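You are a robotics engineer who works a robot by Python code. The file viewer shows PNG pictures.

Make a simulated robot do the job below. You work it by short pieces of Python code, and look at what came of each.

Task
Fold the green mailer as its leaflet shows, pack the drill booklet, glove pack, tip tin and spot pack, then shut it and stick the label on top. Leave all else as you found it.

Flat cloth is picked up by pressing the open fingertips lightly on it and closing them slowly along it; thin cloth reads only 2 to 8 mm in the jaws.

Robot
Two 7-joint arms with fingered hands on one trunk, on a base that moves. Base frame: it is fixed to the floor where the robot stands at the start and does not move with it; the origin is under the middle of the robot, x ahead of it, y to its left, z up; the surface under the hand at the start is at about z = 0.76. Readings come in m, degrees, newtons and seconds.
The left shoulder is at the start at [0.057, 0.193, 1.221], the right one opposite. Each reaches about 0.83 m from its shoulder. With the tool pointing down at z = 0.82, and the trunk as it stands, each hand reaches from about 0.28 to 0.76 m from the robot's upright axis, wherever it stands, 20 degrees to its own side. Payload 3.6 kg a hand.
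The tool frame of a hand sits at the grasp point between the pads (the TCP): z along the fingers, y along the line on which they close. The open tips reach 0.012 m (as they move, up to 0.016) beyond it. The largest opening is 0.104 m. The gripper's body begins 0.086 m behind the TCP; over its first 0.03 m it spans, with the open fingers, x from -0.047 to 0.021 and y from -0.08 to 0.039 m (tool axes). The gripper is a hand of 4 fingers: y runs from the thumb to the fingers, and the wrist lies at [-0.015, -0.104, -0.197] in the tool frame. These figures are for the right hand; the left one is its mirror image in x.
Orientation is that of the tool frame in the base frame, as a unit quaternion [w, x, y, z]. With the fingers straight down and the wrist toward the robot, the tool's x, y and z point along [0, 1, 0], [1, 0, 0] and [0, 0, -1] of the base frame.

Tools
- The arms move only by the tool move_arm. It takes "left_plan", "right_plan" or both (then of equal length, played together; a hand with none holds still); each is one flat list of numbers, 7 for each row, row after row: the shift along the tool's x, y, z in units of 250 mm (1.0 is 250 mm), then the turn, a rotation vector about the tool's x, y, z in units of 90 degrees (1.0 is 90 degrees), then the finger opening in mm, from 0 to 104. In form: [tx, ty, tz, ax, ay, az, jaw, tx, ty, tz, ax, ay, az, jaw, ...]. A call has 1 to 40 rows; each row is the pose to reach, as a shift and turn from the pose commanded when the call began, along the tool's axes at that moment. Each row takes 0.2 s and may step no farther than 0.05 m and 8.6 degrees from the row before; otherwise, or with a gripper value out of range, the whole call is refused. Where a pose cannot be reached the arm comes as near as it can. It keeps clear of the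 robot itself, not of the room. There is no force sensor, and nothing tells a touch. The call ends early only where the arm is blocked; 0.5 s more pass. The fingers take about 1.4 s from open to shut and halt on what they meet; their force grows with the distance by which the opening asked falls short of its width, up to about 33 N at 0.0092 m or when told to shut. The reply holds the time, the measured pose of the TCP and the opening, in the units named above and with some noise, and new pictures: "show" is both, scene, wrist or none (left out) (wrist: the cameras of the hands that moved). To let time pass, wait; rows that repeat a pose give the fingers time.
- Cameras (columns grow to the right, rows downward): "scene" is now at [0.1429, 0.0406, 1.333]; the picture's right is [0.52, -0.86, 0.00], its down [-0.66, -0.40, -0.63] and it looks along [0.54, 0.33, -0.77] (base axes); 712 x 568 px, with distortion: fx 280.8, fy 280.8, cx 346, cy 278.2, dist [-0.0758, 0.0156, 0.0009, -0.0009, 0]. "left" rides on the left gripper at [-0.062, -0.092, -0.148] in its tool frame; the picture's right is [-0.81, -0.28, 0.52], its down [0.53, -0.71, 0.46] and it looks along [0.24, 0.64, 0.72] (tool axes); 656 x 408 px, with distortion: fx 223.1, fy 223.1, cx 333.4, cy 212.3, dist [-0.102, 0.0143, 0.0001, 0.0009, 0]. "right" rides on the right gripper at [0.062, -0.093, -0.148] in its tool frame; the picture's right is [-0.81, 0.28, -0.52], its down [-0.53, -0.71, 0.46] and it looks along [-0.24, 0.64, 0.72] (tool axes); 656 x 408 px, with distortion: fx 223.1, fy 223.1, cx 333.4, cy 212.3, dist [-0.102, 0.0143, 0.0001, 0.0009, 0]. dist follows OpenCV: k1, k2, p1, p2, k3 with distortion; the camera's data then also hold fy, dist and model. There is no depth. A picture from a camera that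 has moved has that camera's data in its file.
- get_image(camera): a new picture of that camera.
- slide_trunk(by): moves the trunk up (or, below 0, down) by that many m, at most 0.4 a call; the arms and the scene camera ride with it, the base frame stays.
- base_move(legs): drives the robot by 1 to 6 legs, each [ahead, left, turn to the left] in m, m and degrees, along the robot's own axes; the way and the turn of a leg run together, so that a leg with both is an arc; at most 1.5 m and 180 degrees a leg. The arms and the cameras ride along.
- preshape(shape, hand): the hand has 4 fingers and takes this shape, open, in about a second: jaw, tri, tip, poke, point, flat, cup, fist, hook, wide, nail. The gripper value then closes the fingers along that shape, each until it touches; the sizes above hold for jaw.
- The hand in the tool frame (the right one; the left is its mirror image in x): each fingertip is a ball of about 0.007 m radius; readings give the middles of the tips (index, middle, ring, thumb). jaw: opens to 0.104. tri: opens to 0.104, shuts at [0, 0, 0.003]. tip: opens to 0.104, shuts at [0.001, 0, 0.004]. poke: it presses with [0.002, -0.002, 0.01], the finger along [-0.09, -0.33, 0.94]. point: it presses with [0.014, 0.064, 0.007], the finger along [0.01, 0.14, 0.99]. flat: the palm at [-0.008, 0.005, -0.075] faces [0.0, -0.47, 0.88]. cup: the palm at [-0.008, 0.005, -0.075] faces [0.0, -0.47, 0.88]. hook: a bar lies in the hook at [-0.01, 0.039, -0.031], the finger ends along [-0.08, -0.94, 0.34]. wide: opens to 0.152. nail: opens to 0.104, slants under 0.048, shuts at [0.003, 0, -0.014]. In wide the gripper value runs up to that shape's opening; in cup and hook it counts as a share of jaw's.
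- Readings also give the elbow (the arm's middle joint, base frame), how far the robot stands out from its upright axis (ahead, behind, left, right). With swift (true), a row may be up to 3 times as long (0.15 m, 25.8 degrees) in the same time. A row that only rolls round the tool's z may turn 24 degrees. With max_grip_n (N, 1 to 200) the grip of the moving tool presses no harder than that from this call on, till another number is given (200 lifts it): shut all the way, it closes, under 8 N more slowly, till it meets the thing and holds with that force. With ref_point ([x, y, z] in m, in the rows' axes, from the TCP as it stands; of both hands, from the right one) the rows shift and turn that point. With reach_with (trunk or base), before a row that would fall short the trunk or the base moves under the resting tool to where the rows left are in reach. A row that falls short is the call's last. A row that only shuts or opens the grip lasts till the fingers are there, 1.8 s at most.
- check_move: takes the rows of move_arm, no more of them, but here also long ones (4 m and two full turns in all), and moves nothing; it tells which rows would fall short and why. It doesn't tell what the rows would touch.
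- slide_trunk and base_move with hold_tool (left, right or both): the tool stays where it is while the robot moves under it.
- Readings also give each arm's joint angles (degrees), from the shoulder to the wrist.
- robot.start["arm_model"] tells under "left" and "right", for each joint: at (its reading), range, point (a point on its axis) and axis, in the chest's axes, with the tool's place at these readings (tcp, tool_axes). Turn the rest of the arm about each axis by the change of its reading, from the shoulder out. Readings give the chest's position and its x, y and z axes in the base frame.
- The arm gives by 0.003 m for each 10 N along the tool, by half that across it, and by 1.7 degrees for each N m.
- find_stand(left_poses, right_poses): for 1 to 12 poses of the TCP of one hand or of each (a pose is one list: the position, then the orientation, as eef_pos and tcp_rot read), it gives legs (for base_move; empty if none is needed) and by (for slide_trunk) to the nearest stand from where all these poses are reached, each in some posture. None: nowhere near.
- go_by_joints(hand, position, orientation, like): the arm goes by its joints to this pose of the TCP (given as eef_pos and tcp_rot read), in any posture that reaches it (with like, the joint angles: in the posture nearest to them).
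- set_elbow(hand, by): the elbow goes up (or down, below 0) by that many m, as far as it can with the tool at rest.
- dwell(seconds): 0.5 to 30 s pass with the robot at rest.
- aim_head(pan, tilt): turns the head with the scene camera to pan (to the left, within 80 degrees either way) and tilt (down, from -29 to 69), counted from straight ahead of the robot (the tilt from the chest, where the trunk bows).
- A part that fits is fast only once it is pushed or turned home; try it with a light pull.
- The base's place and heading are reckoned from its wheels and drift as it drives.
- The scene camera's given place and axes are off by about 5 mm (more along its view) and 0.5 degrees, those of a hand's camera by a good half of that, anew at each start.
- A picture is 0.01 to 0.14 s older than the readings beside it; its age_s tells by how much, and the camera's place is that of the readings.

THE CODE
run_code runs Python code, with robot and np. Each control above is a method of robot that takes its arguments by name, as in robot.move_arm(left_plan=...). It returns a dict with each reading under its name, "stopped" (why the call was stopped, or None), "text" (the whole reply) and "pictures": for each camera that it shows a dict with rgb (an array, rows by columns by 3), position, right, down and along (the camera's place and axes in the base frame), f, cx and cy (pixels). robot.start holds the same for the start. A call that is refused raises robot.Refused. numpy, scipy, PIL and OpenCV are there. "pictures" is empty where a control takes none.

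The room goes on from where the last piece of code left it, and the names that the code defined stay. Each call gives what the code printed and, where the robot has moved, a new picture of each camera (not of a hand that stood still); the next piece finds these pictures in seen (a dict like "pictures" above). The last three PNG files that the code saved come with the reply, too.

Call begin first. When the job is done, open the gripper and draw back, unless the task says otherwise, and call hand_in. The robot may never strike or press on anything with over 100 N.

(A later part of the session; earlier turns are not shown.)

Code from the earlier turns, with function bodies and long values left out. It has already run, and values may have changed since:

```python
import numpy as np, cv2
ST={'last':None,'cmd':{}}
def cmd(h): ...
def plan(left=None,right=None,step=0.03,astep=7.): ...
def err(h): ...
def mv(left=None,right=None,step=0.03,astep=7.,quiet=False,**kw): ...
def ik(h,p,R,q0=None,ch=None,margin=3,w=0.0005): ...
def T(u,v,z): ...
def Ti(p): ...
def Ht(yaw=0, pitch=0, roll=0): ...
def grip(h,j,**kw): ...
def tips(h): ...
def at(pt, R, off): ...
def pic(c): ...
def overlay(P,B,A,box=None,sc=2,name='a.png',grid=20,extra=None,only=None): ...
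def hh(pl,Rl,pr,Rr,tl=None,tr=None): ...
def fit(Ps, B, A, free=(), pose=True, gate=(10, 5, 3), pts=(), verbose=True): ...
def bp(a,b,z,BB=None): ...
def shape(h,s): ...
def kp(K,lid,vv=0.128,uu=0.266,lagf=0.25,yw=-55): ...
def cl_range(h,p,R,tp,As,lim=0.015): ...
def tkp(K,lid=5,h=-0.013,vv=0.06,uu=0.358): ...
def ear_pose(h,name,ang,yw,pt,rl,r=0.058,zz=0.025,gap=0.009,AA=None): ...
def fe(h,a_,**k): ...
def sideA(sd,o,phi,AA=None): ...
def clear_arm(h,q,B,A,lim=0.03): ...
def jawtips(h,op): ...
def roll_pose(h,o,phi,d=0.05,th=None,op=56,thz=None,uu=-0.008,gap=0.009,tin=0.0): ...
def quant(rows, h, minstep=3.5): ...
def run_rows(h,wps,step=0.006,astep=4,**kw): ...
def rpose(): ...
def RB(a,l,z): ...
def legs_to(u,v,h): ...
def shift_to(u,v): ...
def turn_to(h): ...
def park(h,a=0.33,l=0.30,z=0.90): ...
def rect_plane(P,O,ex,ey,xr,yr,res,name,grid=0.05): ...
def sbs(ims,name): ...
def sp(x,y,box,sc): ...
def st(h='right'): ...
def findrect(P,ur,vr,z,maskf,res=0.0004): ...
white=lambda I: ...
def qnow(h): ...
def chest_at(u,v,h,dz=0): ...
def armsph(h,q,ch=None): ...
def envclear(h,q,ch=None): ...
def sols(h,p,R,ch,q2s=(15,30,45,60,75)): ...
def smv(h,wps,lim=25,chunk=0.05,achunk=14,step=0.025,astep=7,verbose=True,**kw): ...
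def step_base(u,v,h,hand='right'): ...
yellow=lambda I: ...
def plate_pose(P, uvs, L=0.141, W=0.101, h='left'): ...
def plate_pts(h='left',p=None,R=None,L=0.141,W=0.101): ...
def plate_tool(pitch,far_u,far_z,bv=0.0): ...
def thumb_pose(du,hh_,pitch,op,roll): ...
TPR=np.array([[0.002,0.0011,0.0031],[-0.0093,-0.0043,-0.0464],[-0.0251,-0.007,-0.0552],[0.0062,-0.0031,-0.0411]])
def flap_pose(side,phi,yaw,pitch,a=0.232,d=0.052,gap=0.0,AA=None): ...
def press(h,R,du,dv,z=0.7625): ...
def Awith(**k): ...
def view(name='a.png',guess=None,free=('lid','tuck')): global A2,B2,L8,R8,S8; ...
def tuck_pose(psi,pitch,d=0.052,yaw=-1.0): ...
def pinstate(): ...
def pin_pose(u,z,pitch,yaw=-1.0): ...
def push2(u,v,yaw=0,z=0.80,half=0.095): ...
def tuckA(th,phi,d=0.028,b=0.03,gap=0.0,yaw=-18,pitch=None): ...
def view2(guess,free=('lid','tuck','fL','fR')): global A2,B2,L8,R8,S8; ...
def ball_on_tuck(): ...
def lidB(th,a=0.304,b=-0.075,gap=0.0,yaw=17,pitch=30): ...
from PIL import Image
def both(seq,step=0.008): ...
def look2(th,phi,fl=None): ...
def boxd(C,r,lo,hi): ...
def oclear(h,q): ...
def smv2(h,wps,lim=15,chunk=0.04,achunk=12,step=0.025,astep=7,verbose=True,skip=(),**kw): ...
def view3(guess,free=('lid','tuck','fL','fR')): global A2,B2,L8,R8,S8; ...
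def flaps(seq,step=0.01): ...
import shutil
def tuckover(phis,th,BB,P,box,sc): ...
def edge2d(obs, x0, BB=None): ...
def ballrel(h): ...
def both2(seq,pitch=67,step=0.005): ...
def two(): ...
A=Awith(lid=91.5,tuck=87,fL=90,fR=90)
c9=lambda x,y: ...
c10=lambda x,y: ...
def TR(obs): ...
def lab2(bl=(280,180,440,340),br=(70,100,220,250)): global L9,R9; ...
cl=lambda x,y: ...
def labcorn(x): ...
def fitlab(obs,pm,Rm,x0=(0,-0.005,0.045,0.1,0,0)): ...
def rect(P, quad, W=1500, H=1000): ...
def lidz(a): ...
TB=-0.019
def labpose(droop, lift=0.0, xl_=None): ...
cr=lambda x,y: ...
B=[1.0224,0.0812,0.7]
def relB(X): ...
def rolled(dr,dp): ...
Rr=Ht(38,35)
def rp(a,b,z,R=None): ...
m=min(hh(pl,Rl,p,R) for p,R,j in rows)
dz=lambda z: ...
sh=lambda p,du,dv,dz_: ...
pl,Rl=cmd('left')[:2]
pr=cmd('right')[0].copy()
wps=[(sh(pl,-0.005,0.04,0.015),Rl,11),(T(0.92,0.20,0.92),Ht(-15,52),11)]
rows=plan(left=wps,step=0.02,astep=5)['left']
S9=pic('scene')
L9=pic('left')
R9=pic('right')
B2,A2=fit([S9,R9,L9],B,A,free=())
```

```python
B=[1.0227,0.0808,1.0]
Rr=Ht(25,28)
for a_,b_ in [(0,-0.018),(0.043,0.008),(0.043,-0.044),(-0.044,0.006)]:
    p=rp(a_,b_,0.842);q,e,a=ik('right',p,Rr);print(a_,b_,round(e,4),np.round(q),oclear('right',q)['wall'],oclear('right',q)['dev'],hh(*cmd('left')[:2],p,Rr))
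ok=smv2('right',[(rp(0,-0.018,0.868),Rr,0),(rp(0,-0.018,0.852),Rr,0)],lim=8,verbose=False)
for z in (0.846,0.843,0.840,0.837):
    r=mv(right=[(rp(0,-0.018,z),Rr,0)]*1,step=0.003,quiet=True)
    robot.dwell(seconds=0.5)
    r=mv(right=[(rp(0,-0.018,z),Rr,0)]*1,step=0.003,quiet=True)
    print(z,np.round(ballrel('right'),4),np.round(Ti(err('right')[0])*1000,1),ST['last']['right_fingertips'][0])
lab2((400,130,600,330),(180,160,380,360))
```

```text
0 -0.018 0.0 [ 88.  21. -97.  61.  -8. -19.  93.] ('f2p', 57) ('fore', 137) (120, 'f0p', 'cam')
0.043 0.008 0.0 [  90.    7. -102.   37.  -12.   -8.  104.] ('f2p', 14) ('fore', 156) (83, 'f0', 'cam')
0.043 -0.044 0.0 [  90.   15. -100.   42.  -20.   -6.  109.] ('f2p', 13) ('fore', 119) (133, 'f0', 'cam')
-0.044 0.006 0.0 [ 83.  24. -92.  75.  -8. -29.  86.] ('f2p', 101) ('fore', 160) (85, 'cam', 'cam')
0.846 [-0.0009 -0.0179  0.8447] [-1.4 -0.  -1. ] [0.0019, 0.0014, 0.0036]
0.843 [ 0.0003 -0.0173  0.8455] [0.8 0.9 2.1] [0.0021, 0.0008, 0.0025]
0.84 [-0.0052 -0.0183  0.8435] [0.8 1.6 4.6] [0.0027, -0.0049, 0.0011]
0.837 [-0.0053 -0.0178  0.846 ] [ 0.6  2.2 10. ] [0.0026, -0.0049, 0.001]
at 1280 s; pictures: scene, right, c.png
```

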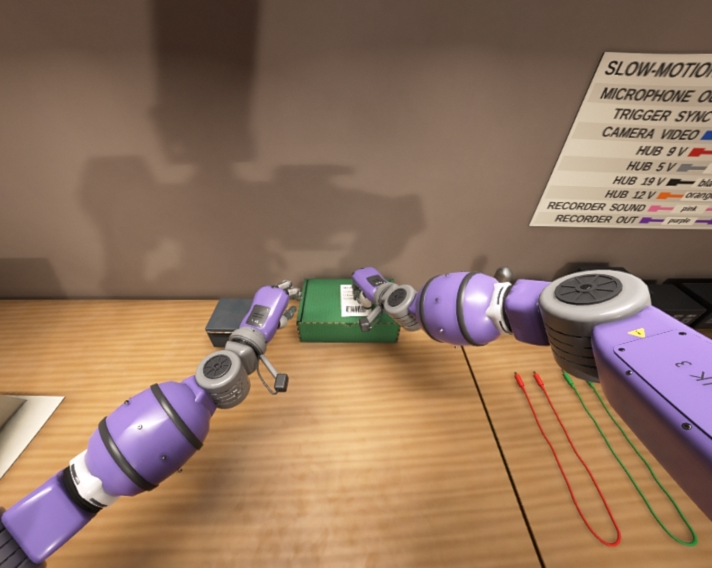

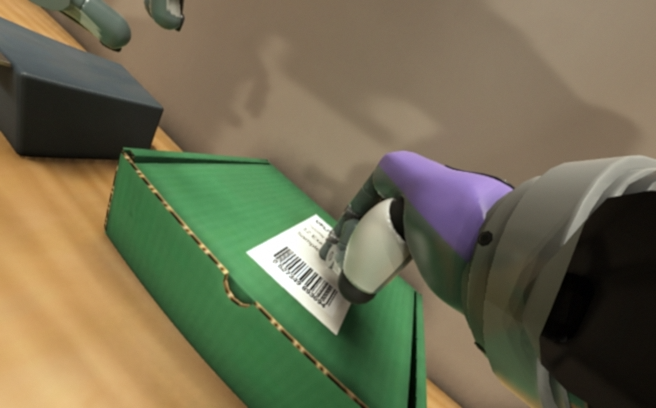

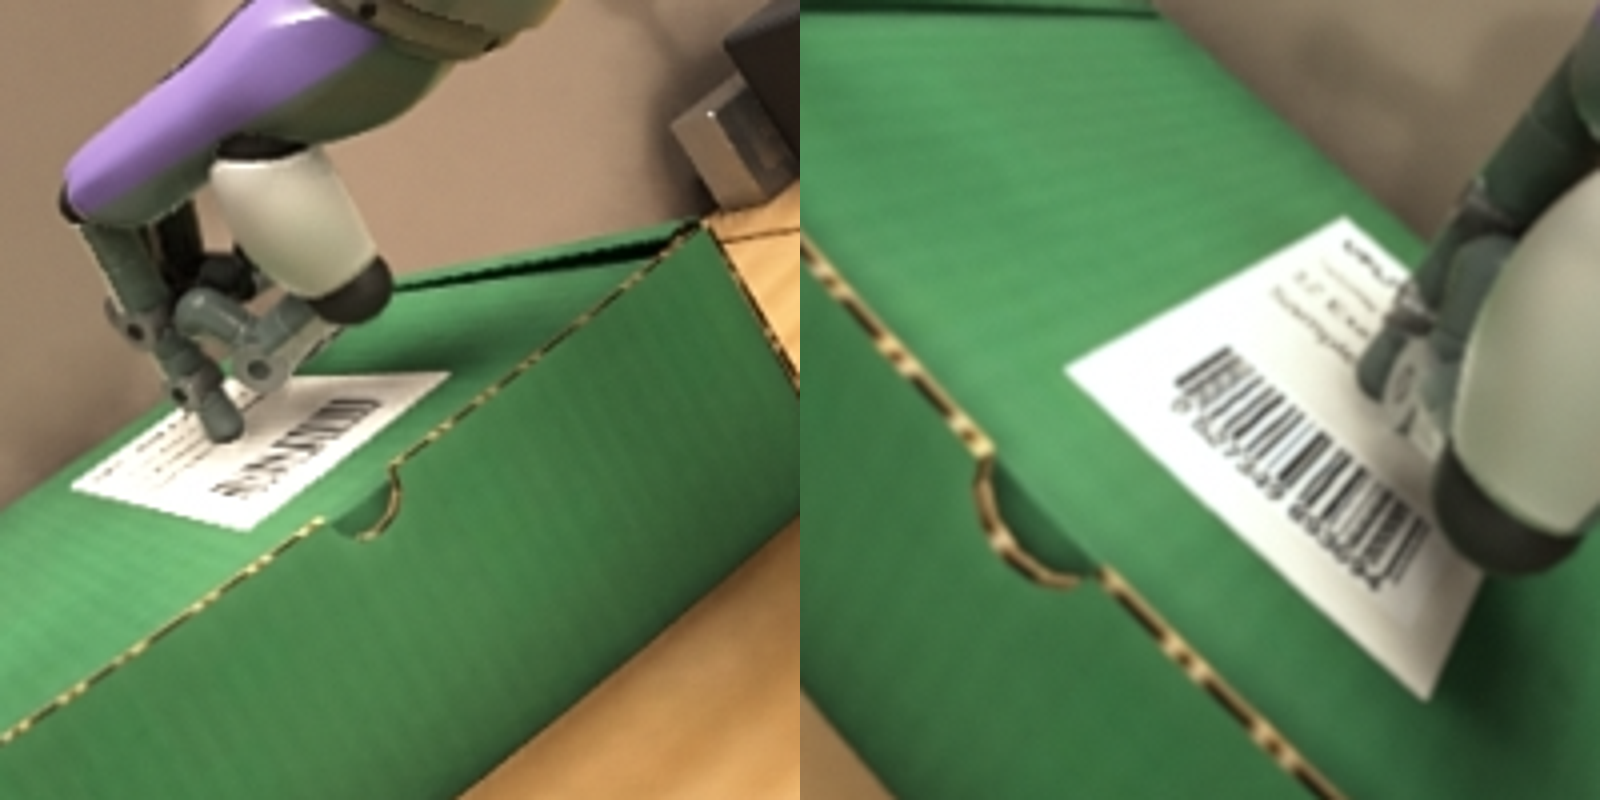

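```python
r=mv(right=[(rp(0,-0.018,0.858),Rr,0)],step=0.008)
pts=[(0.043,0.008),(0.044,-0.018),(0.044,-0.043),(0.0,-0.045),(-0.043,-0.046),(-0.044,-0.02),(-0.045,0.006),(0.0,0.007)]
for a_,b_ in pts:
    zc=0.8452+a_*np.tan(np.radians(1.5))
    r=mv(right=[(rp(a_,b_,0.858),Rr,0),(rp(a_,b_,zc+0.002),Rr,0)],step=0.015,quiet=True)
    r=mv(right=[(rp(a_,b_,zc-0.0038),Rr,0)],step=0.003,quiet=True)
    robot.dwell(seconds=0.6)
    print(a_,b_,np.round(ballrel('right'),4),np.round(Ti(err('right')[0])*1000,1),ST['last']['right_fingertips'][0],r.get('stopped'))
    r=mv(right=[(rp(a_,b_,0.858),Rr,0)],step=0.01,quiet=True)
r=mv(right=[(rp(0.0,-0.09,0.89),Rr,0)],step=0.02)
S9=pic('scene');lab2((400,130,600,330),(130,160,330,360))
sbs([overlay(S9,B,A,(280,250,420,370),7,'a.png')],'a.png')
```

```text
right p [0.9383 0.4055 0.8594] err mm [-0.5 -1.9 -0.8] 0.1deg open 0.0 J [101.1, 19.2, -120.1, 65.0, -16.4, -22.6, 122.6] t 1281.3
0.043 0.008 [0.0416 0.0071 0.8443] [-1.  -0.2  2.5] [0.0015, 0.0002, 0.0034] None
0.044 -0.018 [ 0.043  -0.0191  0.8448] [-0.5 -0.6  2.8] [0.0017, 0.0002, 0.0033] None
0.044 -0.043 [ 0.0432 -0.0434  0.8455] [-1.1 -0.6  3.2] [0.0021, 0.0012, 0.0035] None
0.0 -0.045 [-0.0019 -0.0465  0.8435] [-0.5 -0.6  3.4] [0.0017, -0.001, 0.0034] None
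-0.043 -0.046 [-0.0432 -0.0472  0.8434] [ 0.4 -0.6  3.8] [0.0017, 0.0001, 0.0033] None
-0.044 -0.02 [-0.0455 -0.0195  0.8437] [-2.   0.1  3.9] [0.0021, 0.0014, 0.0038] None
-0.045 0.006 [-0.0461  0.0052  0.8413] [-0.4  0.   2.4] [0.0015, -0.0004, 0.0038] None
0.0 0.007 [-0.0021  0.007   0.8449] [-1.5  0.4  3.7] [0.0019, 0.0004, 0.0029] None
right p [0.9642 0.3383 0.8915] err mm [-0.5 -1.9 -0.7] 0.2deg open 0.0 J [105.0, 30.7, -119.2, 72.7, -19.3, -18.5, 122.2] t 1310.8
at 1311 s; pictures: scene, right, c.png, a.png
```

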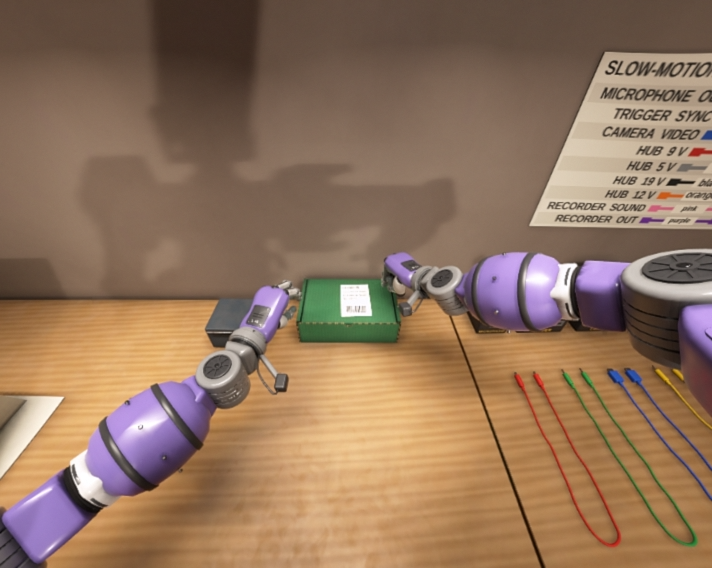

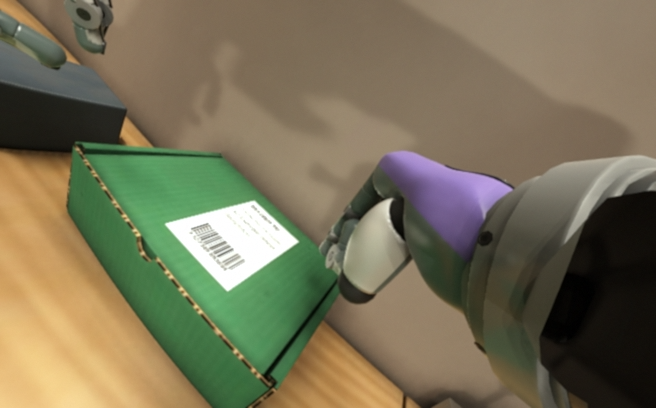

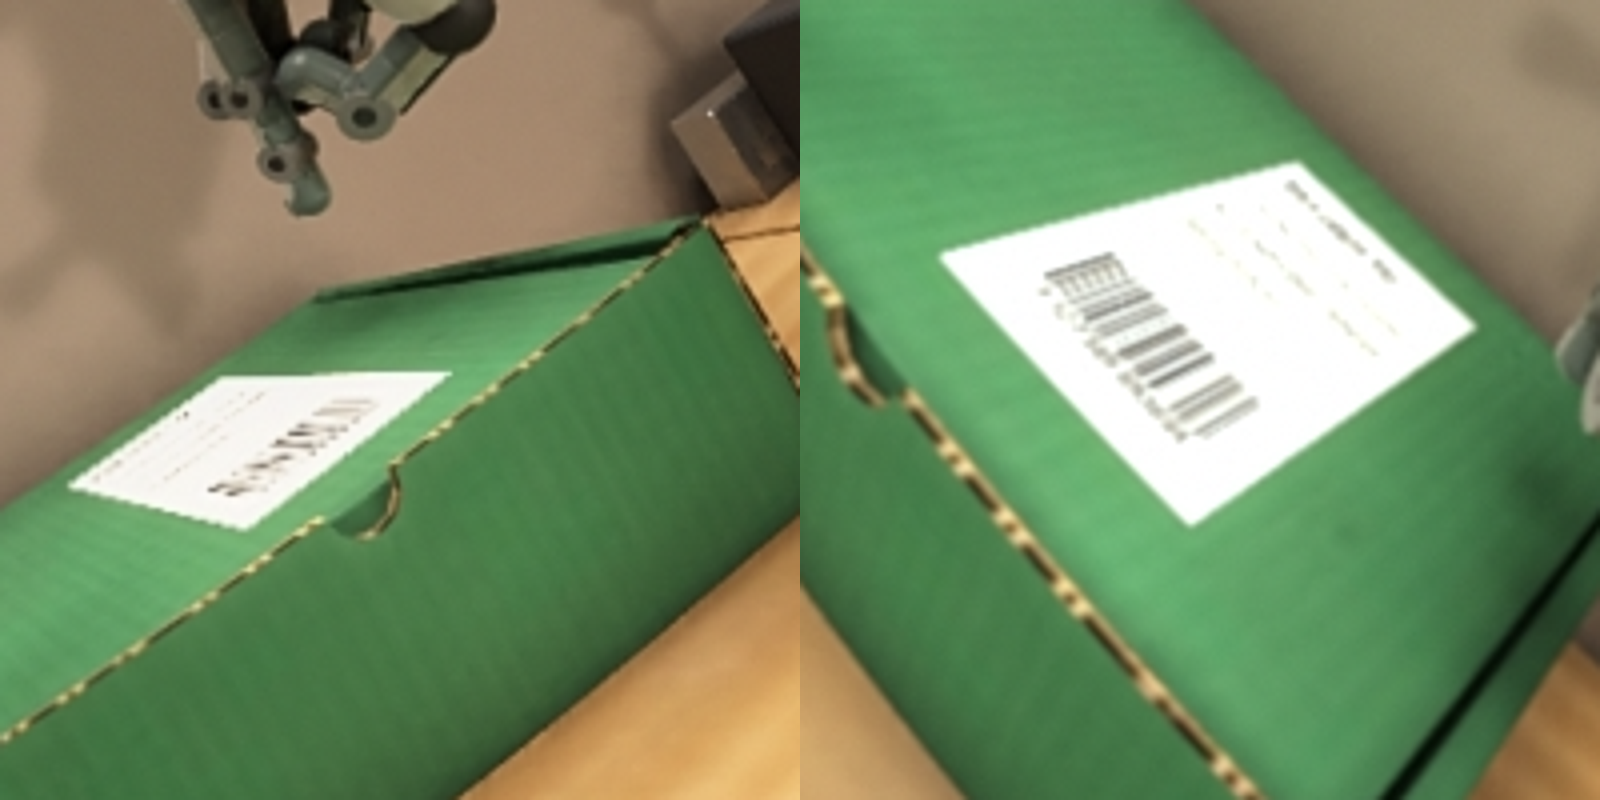

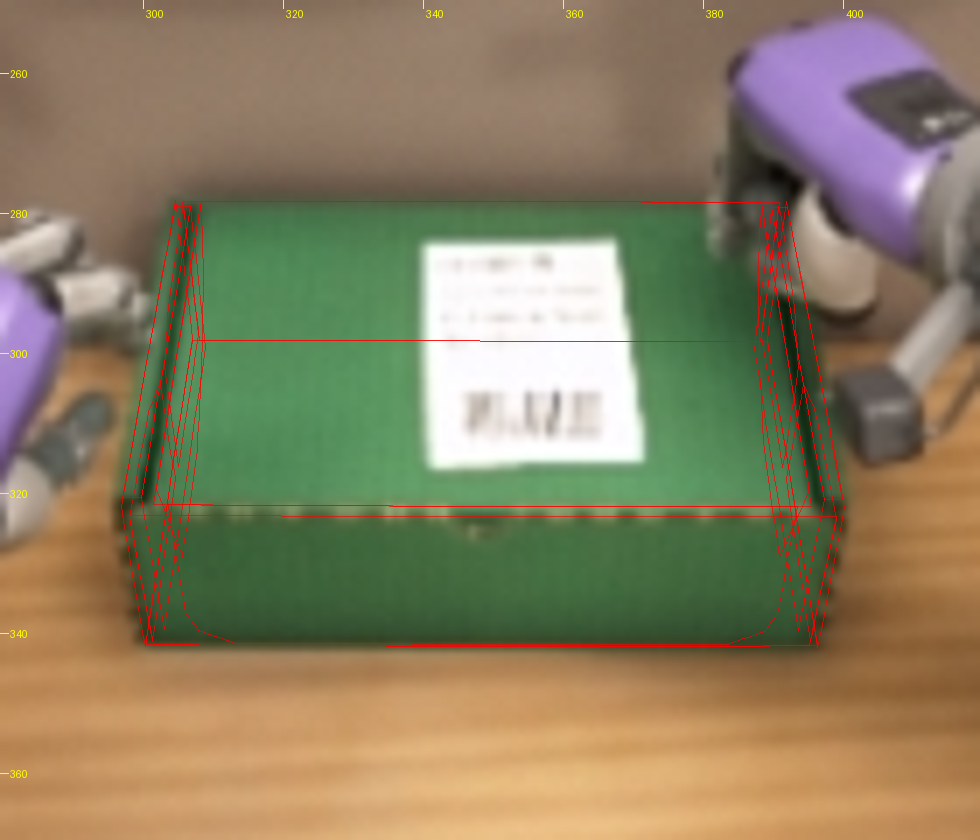

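```python
L_before=pic('left')
zc=lambda a_:0.8452+a_*np.tan(np.radians(1.5))
r=mv(right=[(rp(0.045,-0.018,0.86),Rr,0),(rp(0.045,-0.018,zc(0.045)+0.002),Rr,0)],step=0.02,quiet=True)
r=mv(right=[(rp(0.045,-0.018,zc(0.045)-0.003),Rr,0)],step=0.003,quiet=True)
r=mv(right=[(rp(0.02,-0.018,zc(0.02)-0.003),Rr,0)],step=0.005,quiet=True)
print(np.round(ballrel('right'),4),np.round(Ti(err('right')[0])*1000,1),ST['last']['right_fingertips'][0])
L_mid=pic('left')
sbs([Image.fromarray(P['rgb'][130:330,400:600]).resize((800,800),Image.BICUBIC) for P in (L_before,L_mid)],'c.png')
```

```text
[ 0.0203 -0.0178  0.8455] [0.5 0.5 3. ] [0.0018, 0.0007, 0.0031]
at 1315 s; pictures: scene, right, c.png
```

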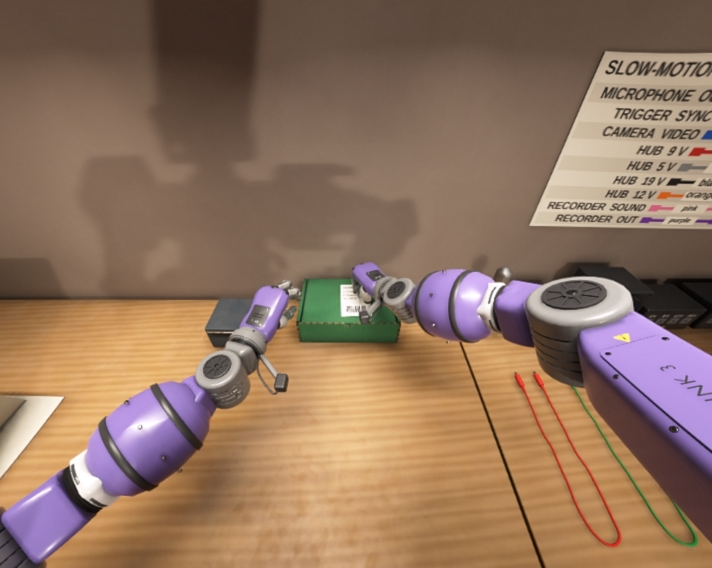

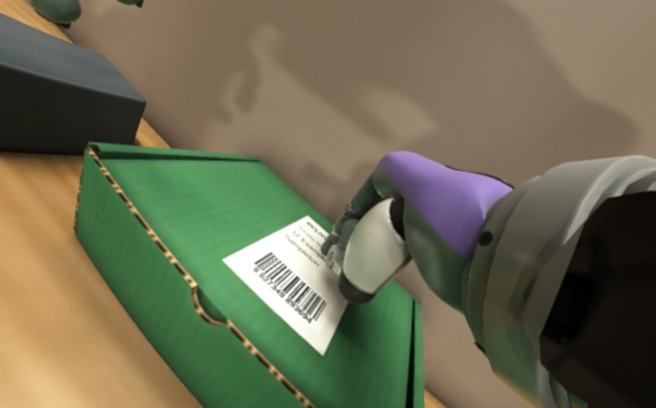

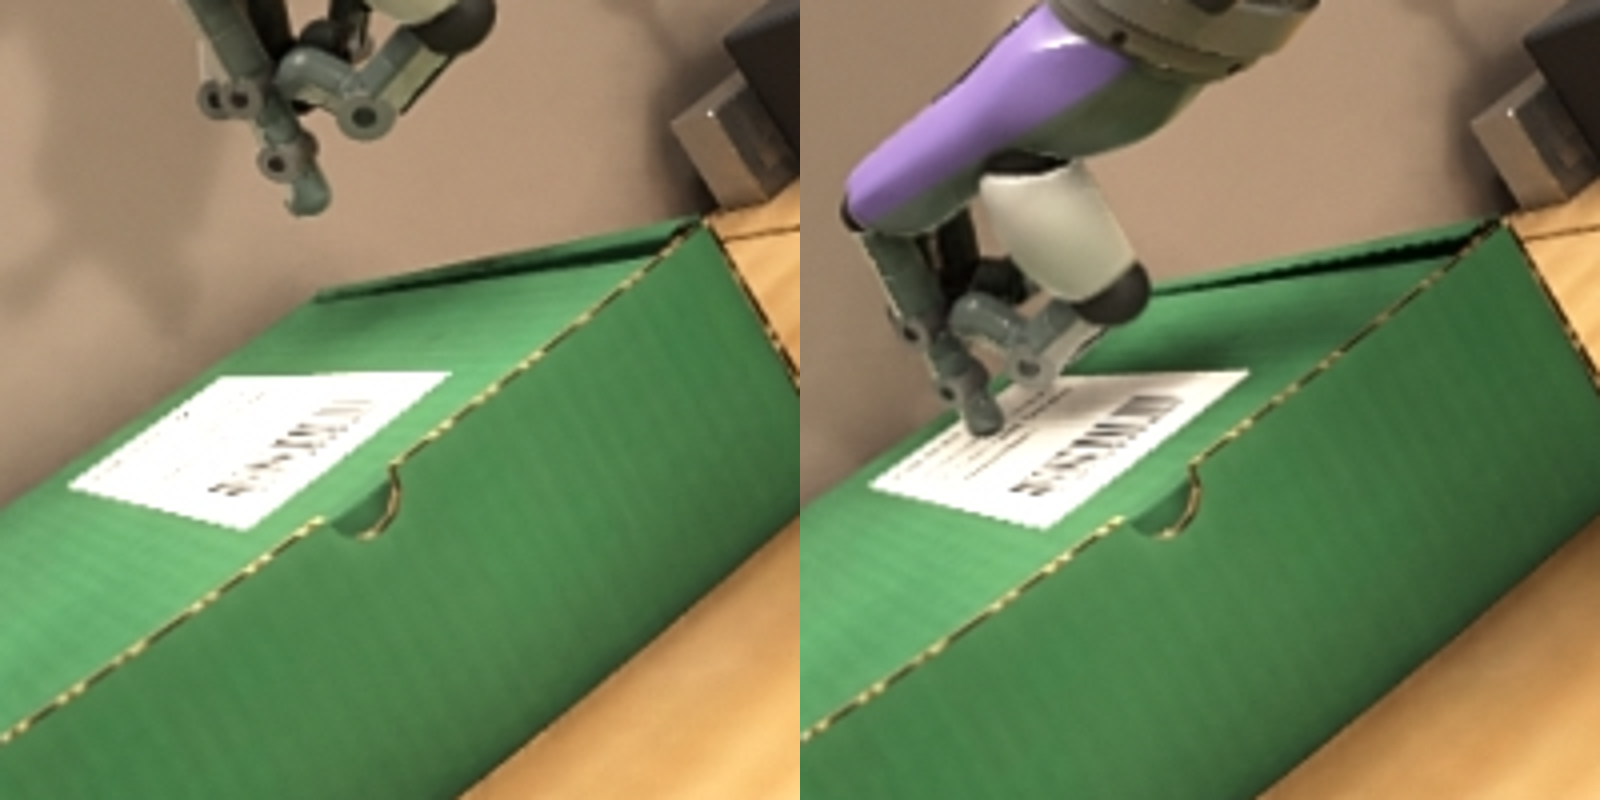

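```python
def stroke(pts,pre=0.003):
    a_,b_=pts[0]
    mv(right=[(rp(a_,b_,0.86),Rr,0),(rp(a_,b_,zc(a_)+0.002),Rr,0)],step=0.02,quiet=True)
    mv(right=[(rp(a_,b_,zc(a_)-pre),Rr,0)],step=0.003,quiet=True)
    r=mv(right=[(rp(a,b,zc(a)-pre),Rr,0) for a,b in pts[1:]],step=0.006,quiet=True)
    print(np.round(ballrel('right'),4),np.round(Ti(err('right')[0])*1000,1),r.get('stopped'))
    a_,b_=pts[-1];mv(right=[(rp(a_,b_,0.86),Rr,0)],step=0.01,quiet=True)
r=mv(right=[(rp(-0.05,-0.019,zc(-0.05)-0.003),Rr,0)],step=0.006,quiet=True)
r=mv(right=[(rp(-0.05,-0.019,0.86),Rr,0)],step=0.01,quiet=True)
stroke([(0.046,0.009),(-0.05,0.006)])
stroke([(0.046,-0.043),(-0.05,-0.046)])
stroke([(0.03,-0.07),(0.03,-0.03)],pre=0.002)
r=mv(right=[(rp(0.0,-0.09,0.89),Rr,0)],step=0.02)
L_mid=pic('left');S9=pic('scene')
sbs([Image.fromarray(P['rgb'][130:330,400:600]).resize((800,800),Image.BICUBIC) for P in (L_before,L_mid)],'c.png')
sbs([overlay(S9,B,A,(280,250,420,370),7,'a.png')],'a.png')
```

```text
[-0.0517  0.0043  0.8432] [-0.1 -0.8  3.3] None
[-0.0528 -0.047   0.841 ] [-1.1 -0.1  0.9] None
[ 0.0277 -0.0313  0.8448] [-2.1 -0.9  0.7] None
right p [0.9619 0.3398 0.8911] err mm [-2.8 -0.4 -1.1] 0.1deg open 0.0 J [103.7, 31.6, -116.6, 73.5, -16.9, -18.5, 117.6] t 1339.0
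at 1339 s; pictures: scene, right, c.png, a.png
```

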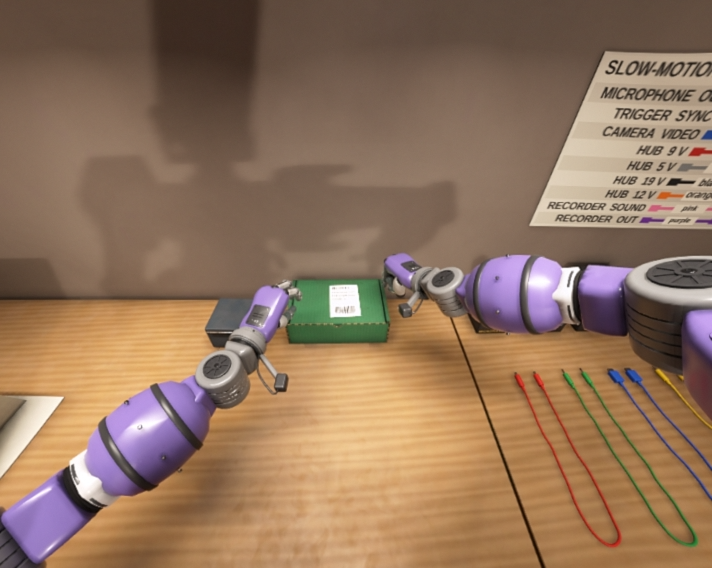

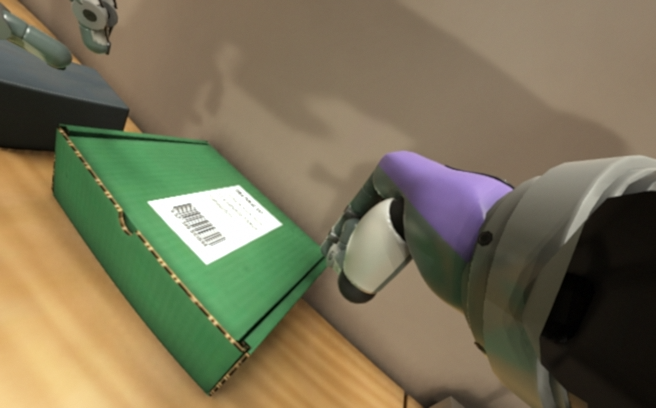

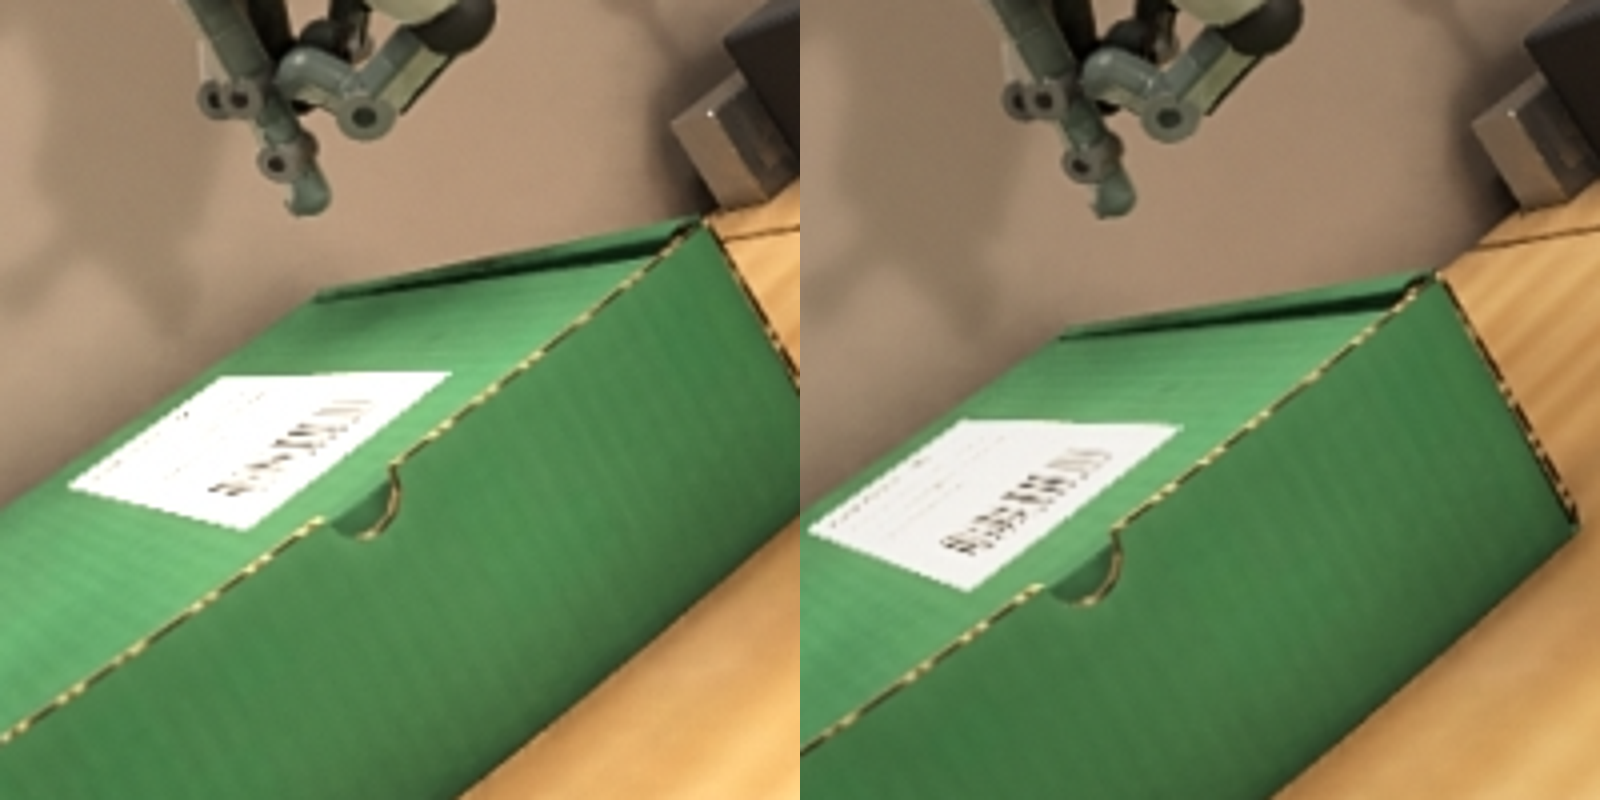

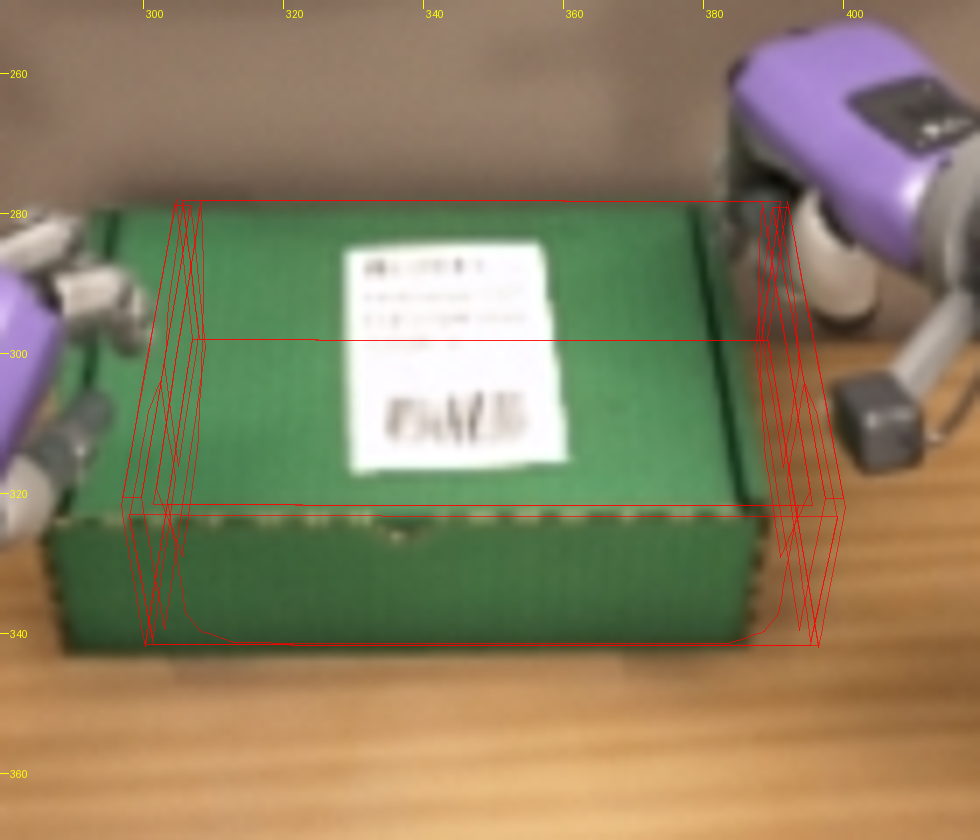

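```python
B2,A2=fit([S9,L_mid,pic('right')],[1.021,0.110,1.8],A,free=());B=list(B2)
ok=smv2('right',[(T(0.95,-0.04,0.94),Ht(20,35),0),(T(0.80,-0.08,0.99),Ht(10,50),0)],chunk=0.07,verbose=False);print(ok)
ok=smv2('left',[(T(0.88,0.23,0.95),Ht(-12,52),11),(T(0.80,0.30,0.99),Ht(-8,52),11)],chunk=0.07,verbose=False);print(ok)
shape('right','jaw');shape('left','jaw')
grip('left',104,max_grip_n=200);grip('right',104,max_grip_n=200)
robot.dwell(seconds=15)
S9=pic('scene');L9=pic('left');R9=pic('right')
B2,A2=fit([S9,L9,R9],B,A,free=())
Image.fromarray(S9['rgb']).resize((1424,1136),Image.LANCZOS).save('b.png')
sbs([Image.fromarray(L9['rgb'][150:350,380:620]).resize((840,700),Image.BICUBIC),Image.fromarray(R9['rgb'][150:350,60:300]).resize((840,700),Image.BICUBIC)],'c.png')
st('left');st('right')
```

```text
B [1.019, 0.108, 2.2232] A {'F': 87.0, 'K': 90.0, 'lid': 91.5, 'fL': 90.0, 'eKL': 90.0, 'eFL': 90.0, 'eKR': 90.0, 'eFR': 90.0, 'oR': 90.0, 'sR': 90.0, 'iR': 90.0, 'oL': 90.0, 'sL': 90.0, 'iL': 90.0, 'fR': 90.0, 'tuck': 87.0} n [271, 295, 239] med 0.66
True
True
B [1.0203, 0.1087, 2.0607] A {'F': 87.0, 'K': 90.0, 'lid': 91.5, 'fL': 90.0, 'eKL': 90.0, 'eFL': 90.0, 'eKR': 90.0, 'eFR': 90.0, 'oR': 90.0, 'sR': 90.0, 'iR': 90.0, 'oL': 90.0, 'sL': 90.0, 'iL': 90.0, 'fR': 90.0, 'tuck': 87.0} n [286, 320, 329] med 0.67
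op 0.1017 err [ 1.7 -1.6  0.1] tipz [1.0345 1.0336 1.0371 0.9423] y [ 0.0589  0.0586  0.0598 -0.0603] z [0.0031 0.0042 0.     0.0006]
op 0.0961 err [-3.6 -1.1  0.1] tipz [1.0293 1.0327 1.0354 0.9433] y [ 0.0545  0.0589  0.0595 -0.0602] z [0.0041 0.004  0.0004 0.0009]
at 1367 s; pictures: scene, right, left, b.png, c.png
```

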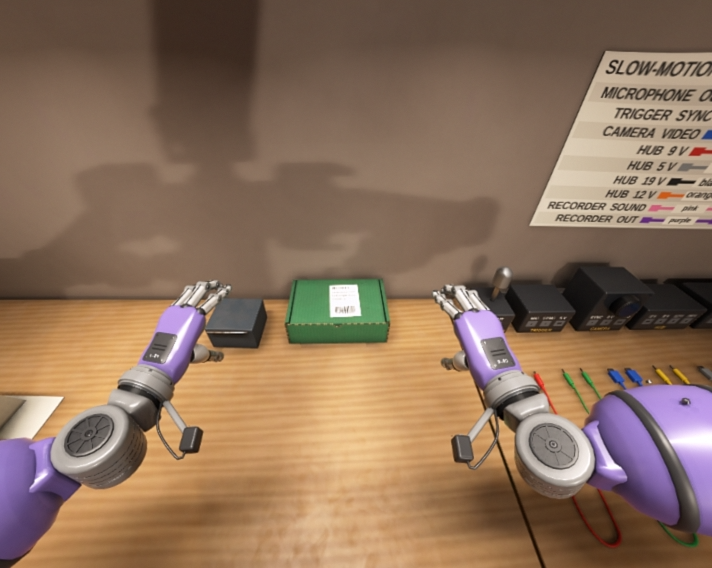

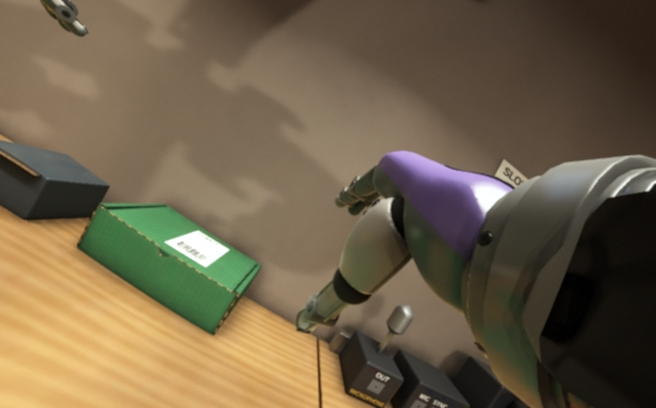

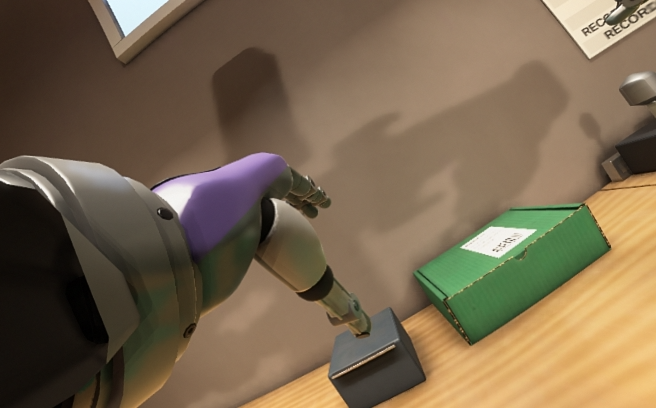

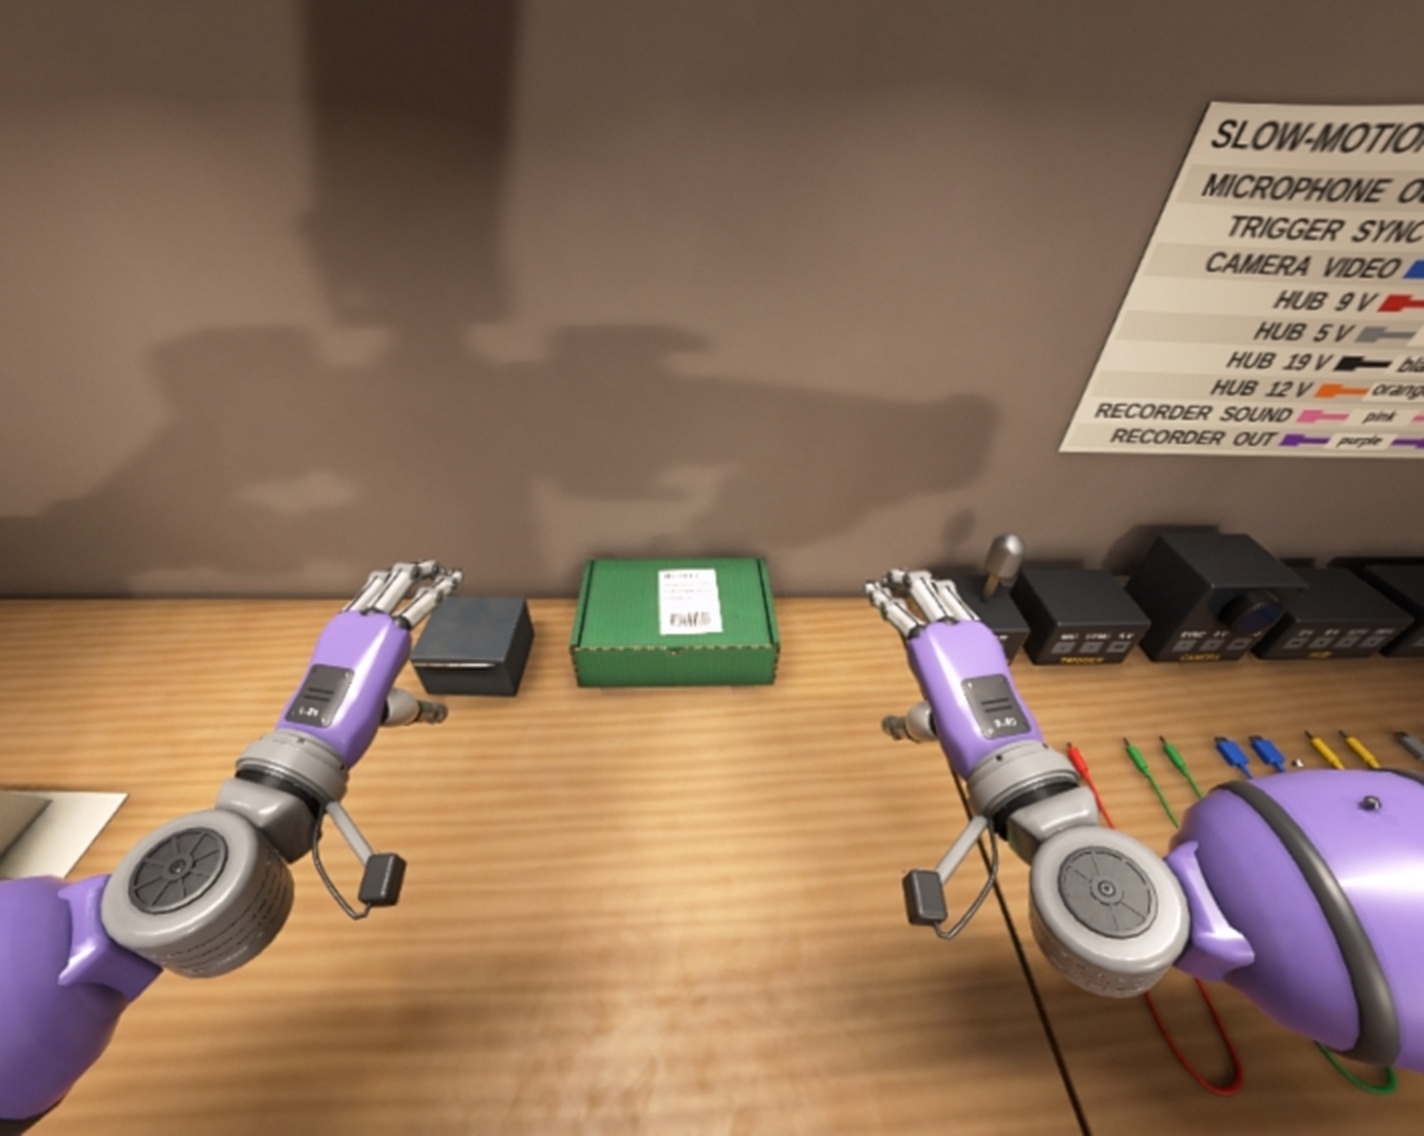

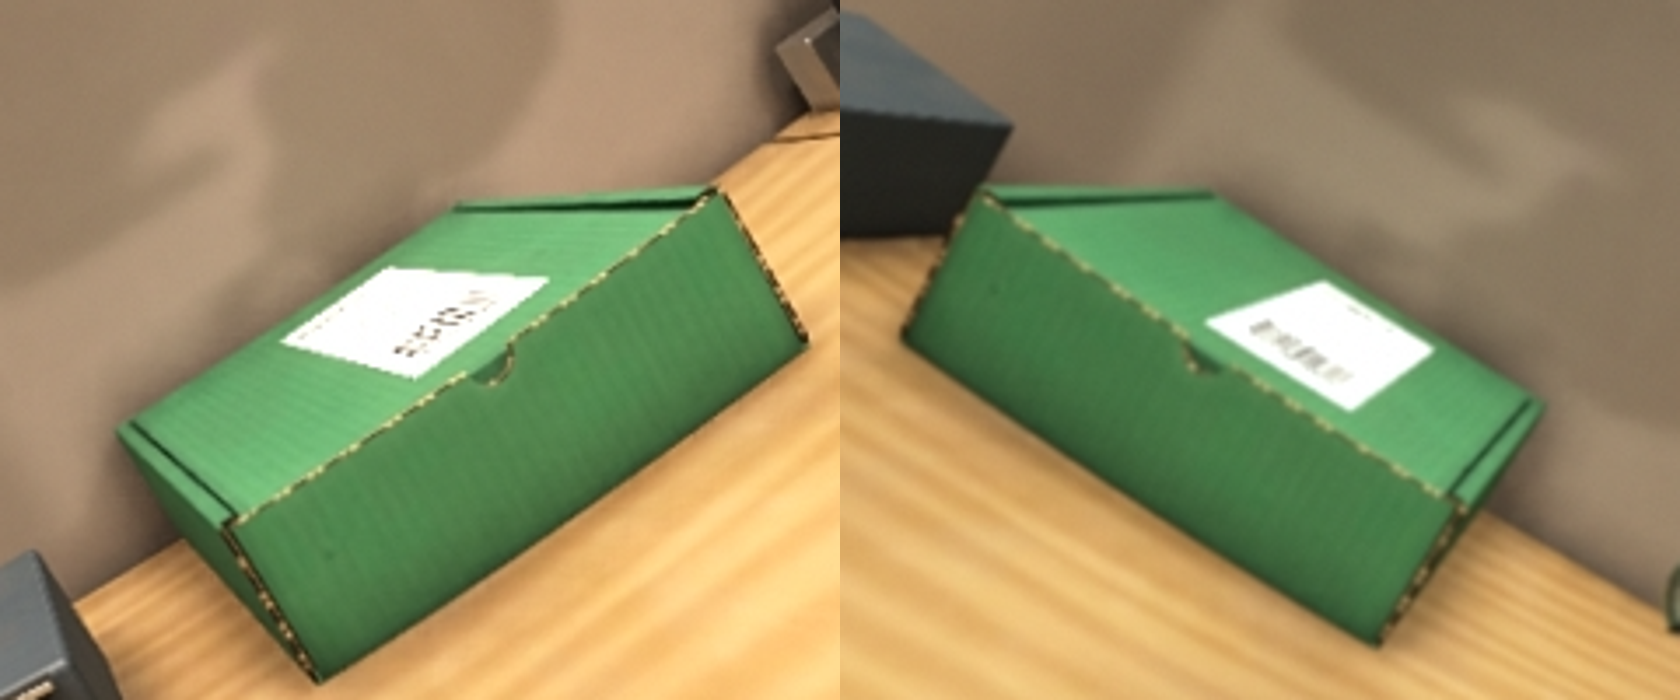

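```python
print(envclear('left',qnow('left')))
a=robot.aim_head(pan=55,tilt=38)['pictures']['scene']['rgb']
b=robot.aim_head(pan=-45,tilt=38)['pictures']['scene']['rgb']
robot.aim_head(pan=0,tilt=40)
Image.fromarray(np.hstack([a,b])).save('b.png')
```

```text
{'leaf': ('fore', 289), 'wall': ('f1', 245), 'lwall': 604}
at 1375 s; pictures: scene, b.png
```

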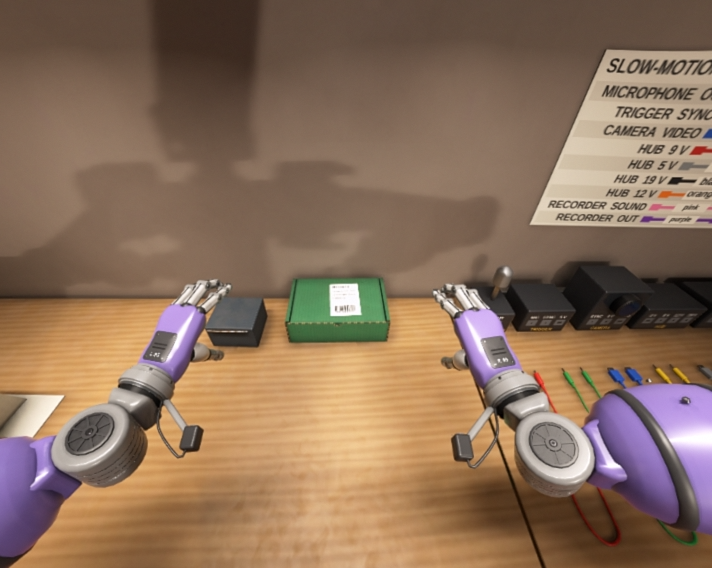

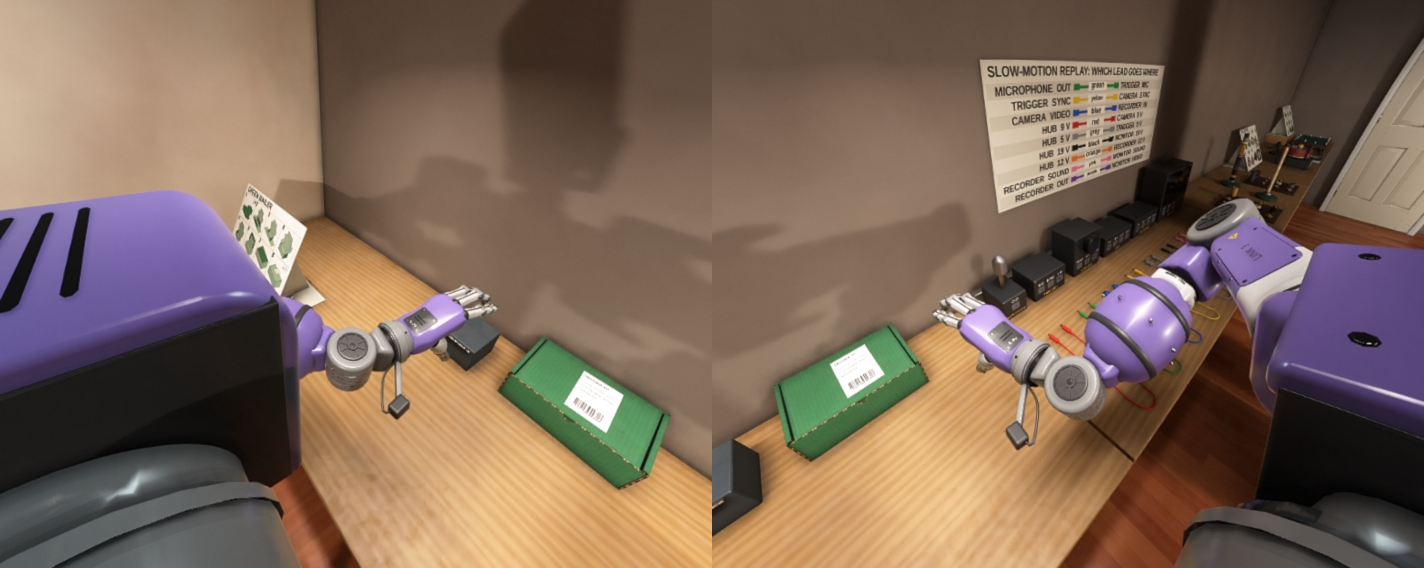

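Request:
hand_in()

```text
Handed in.
```

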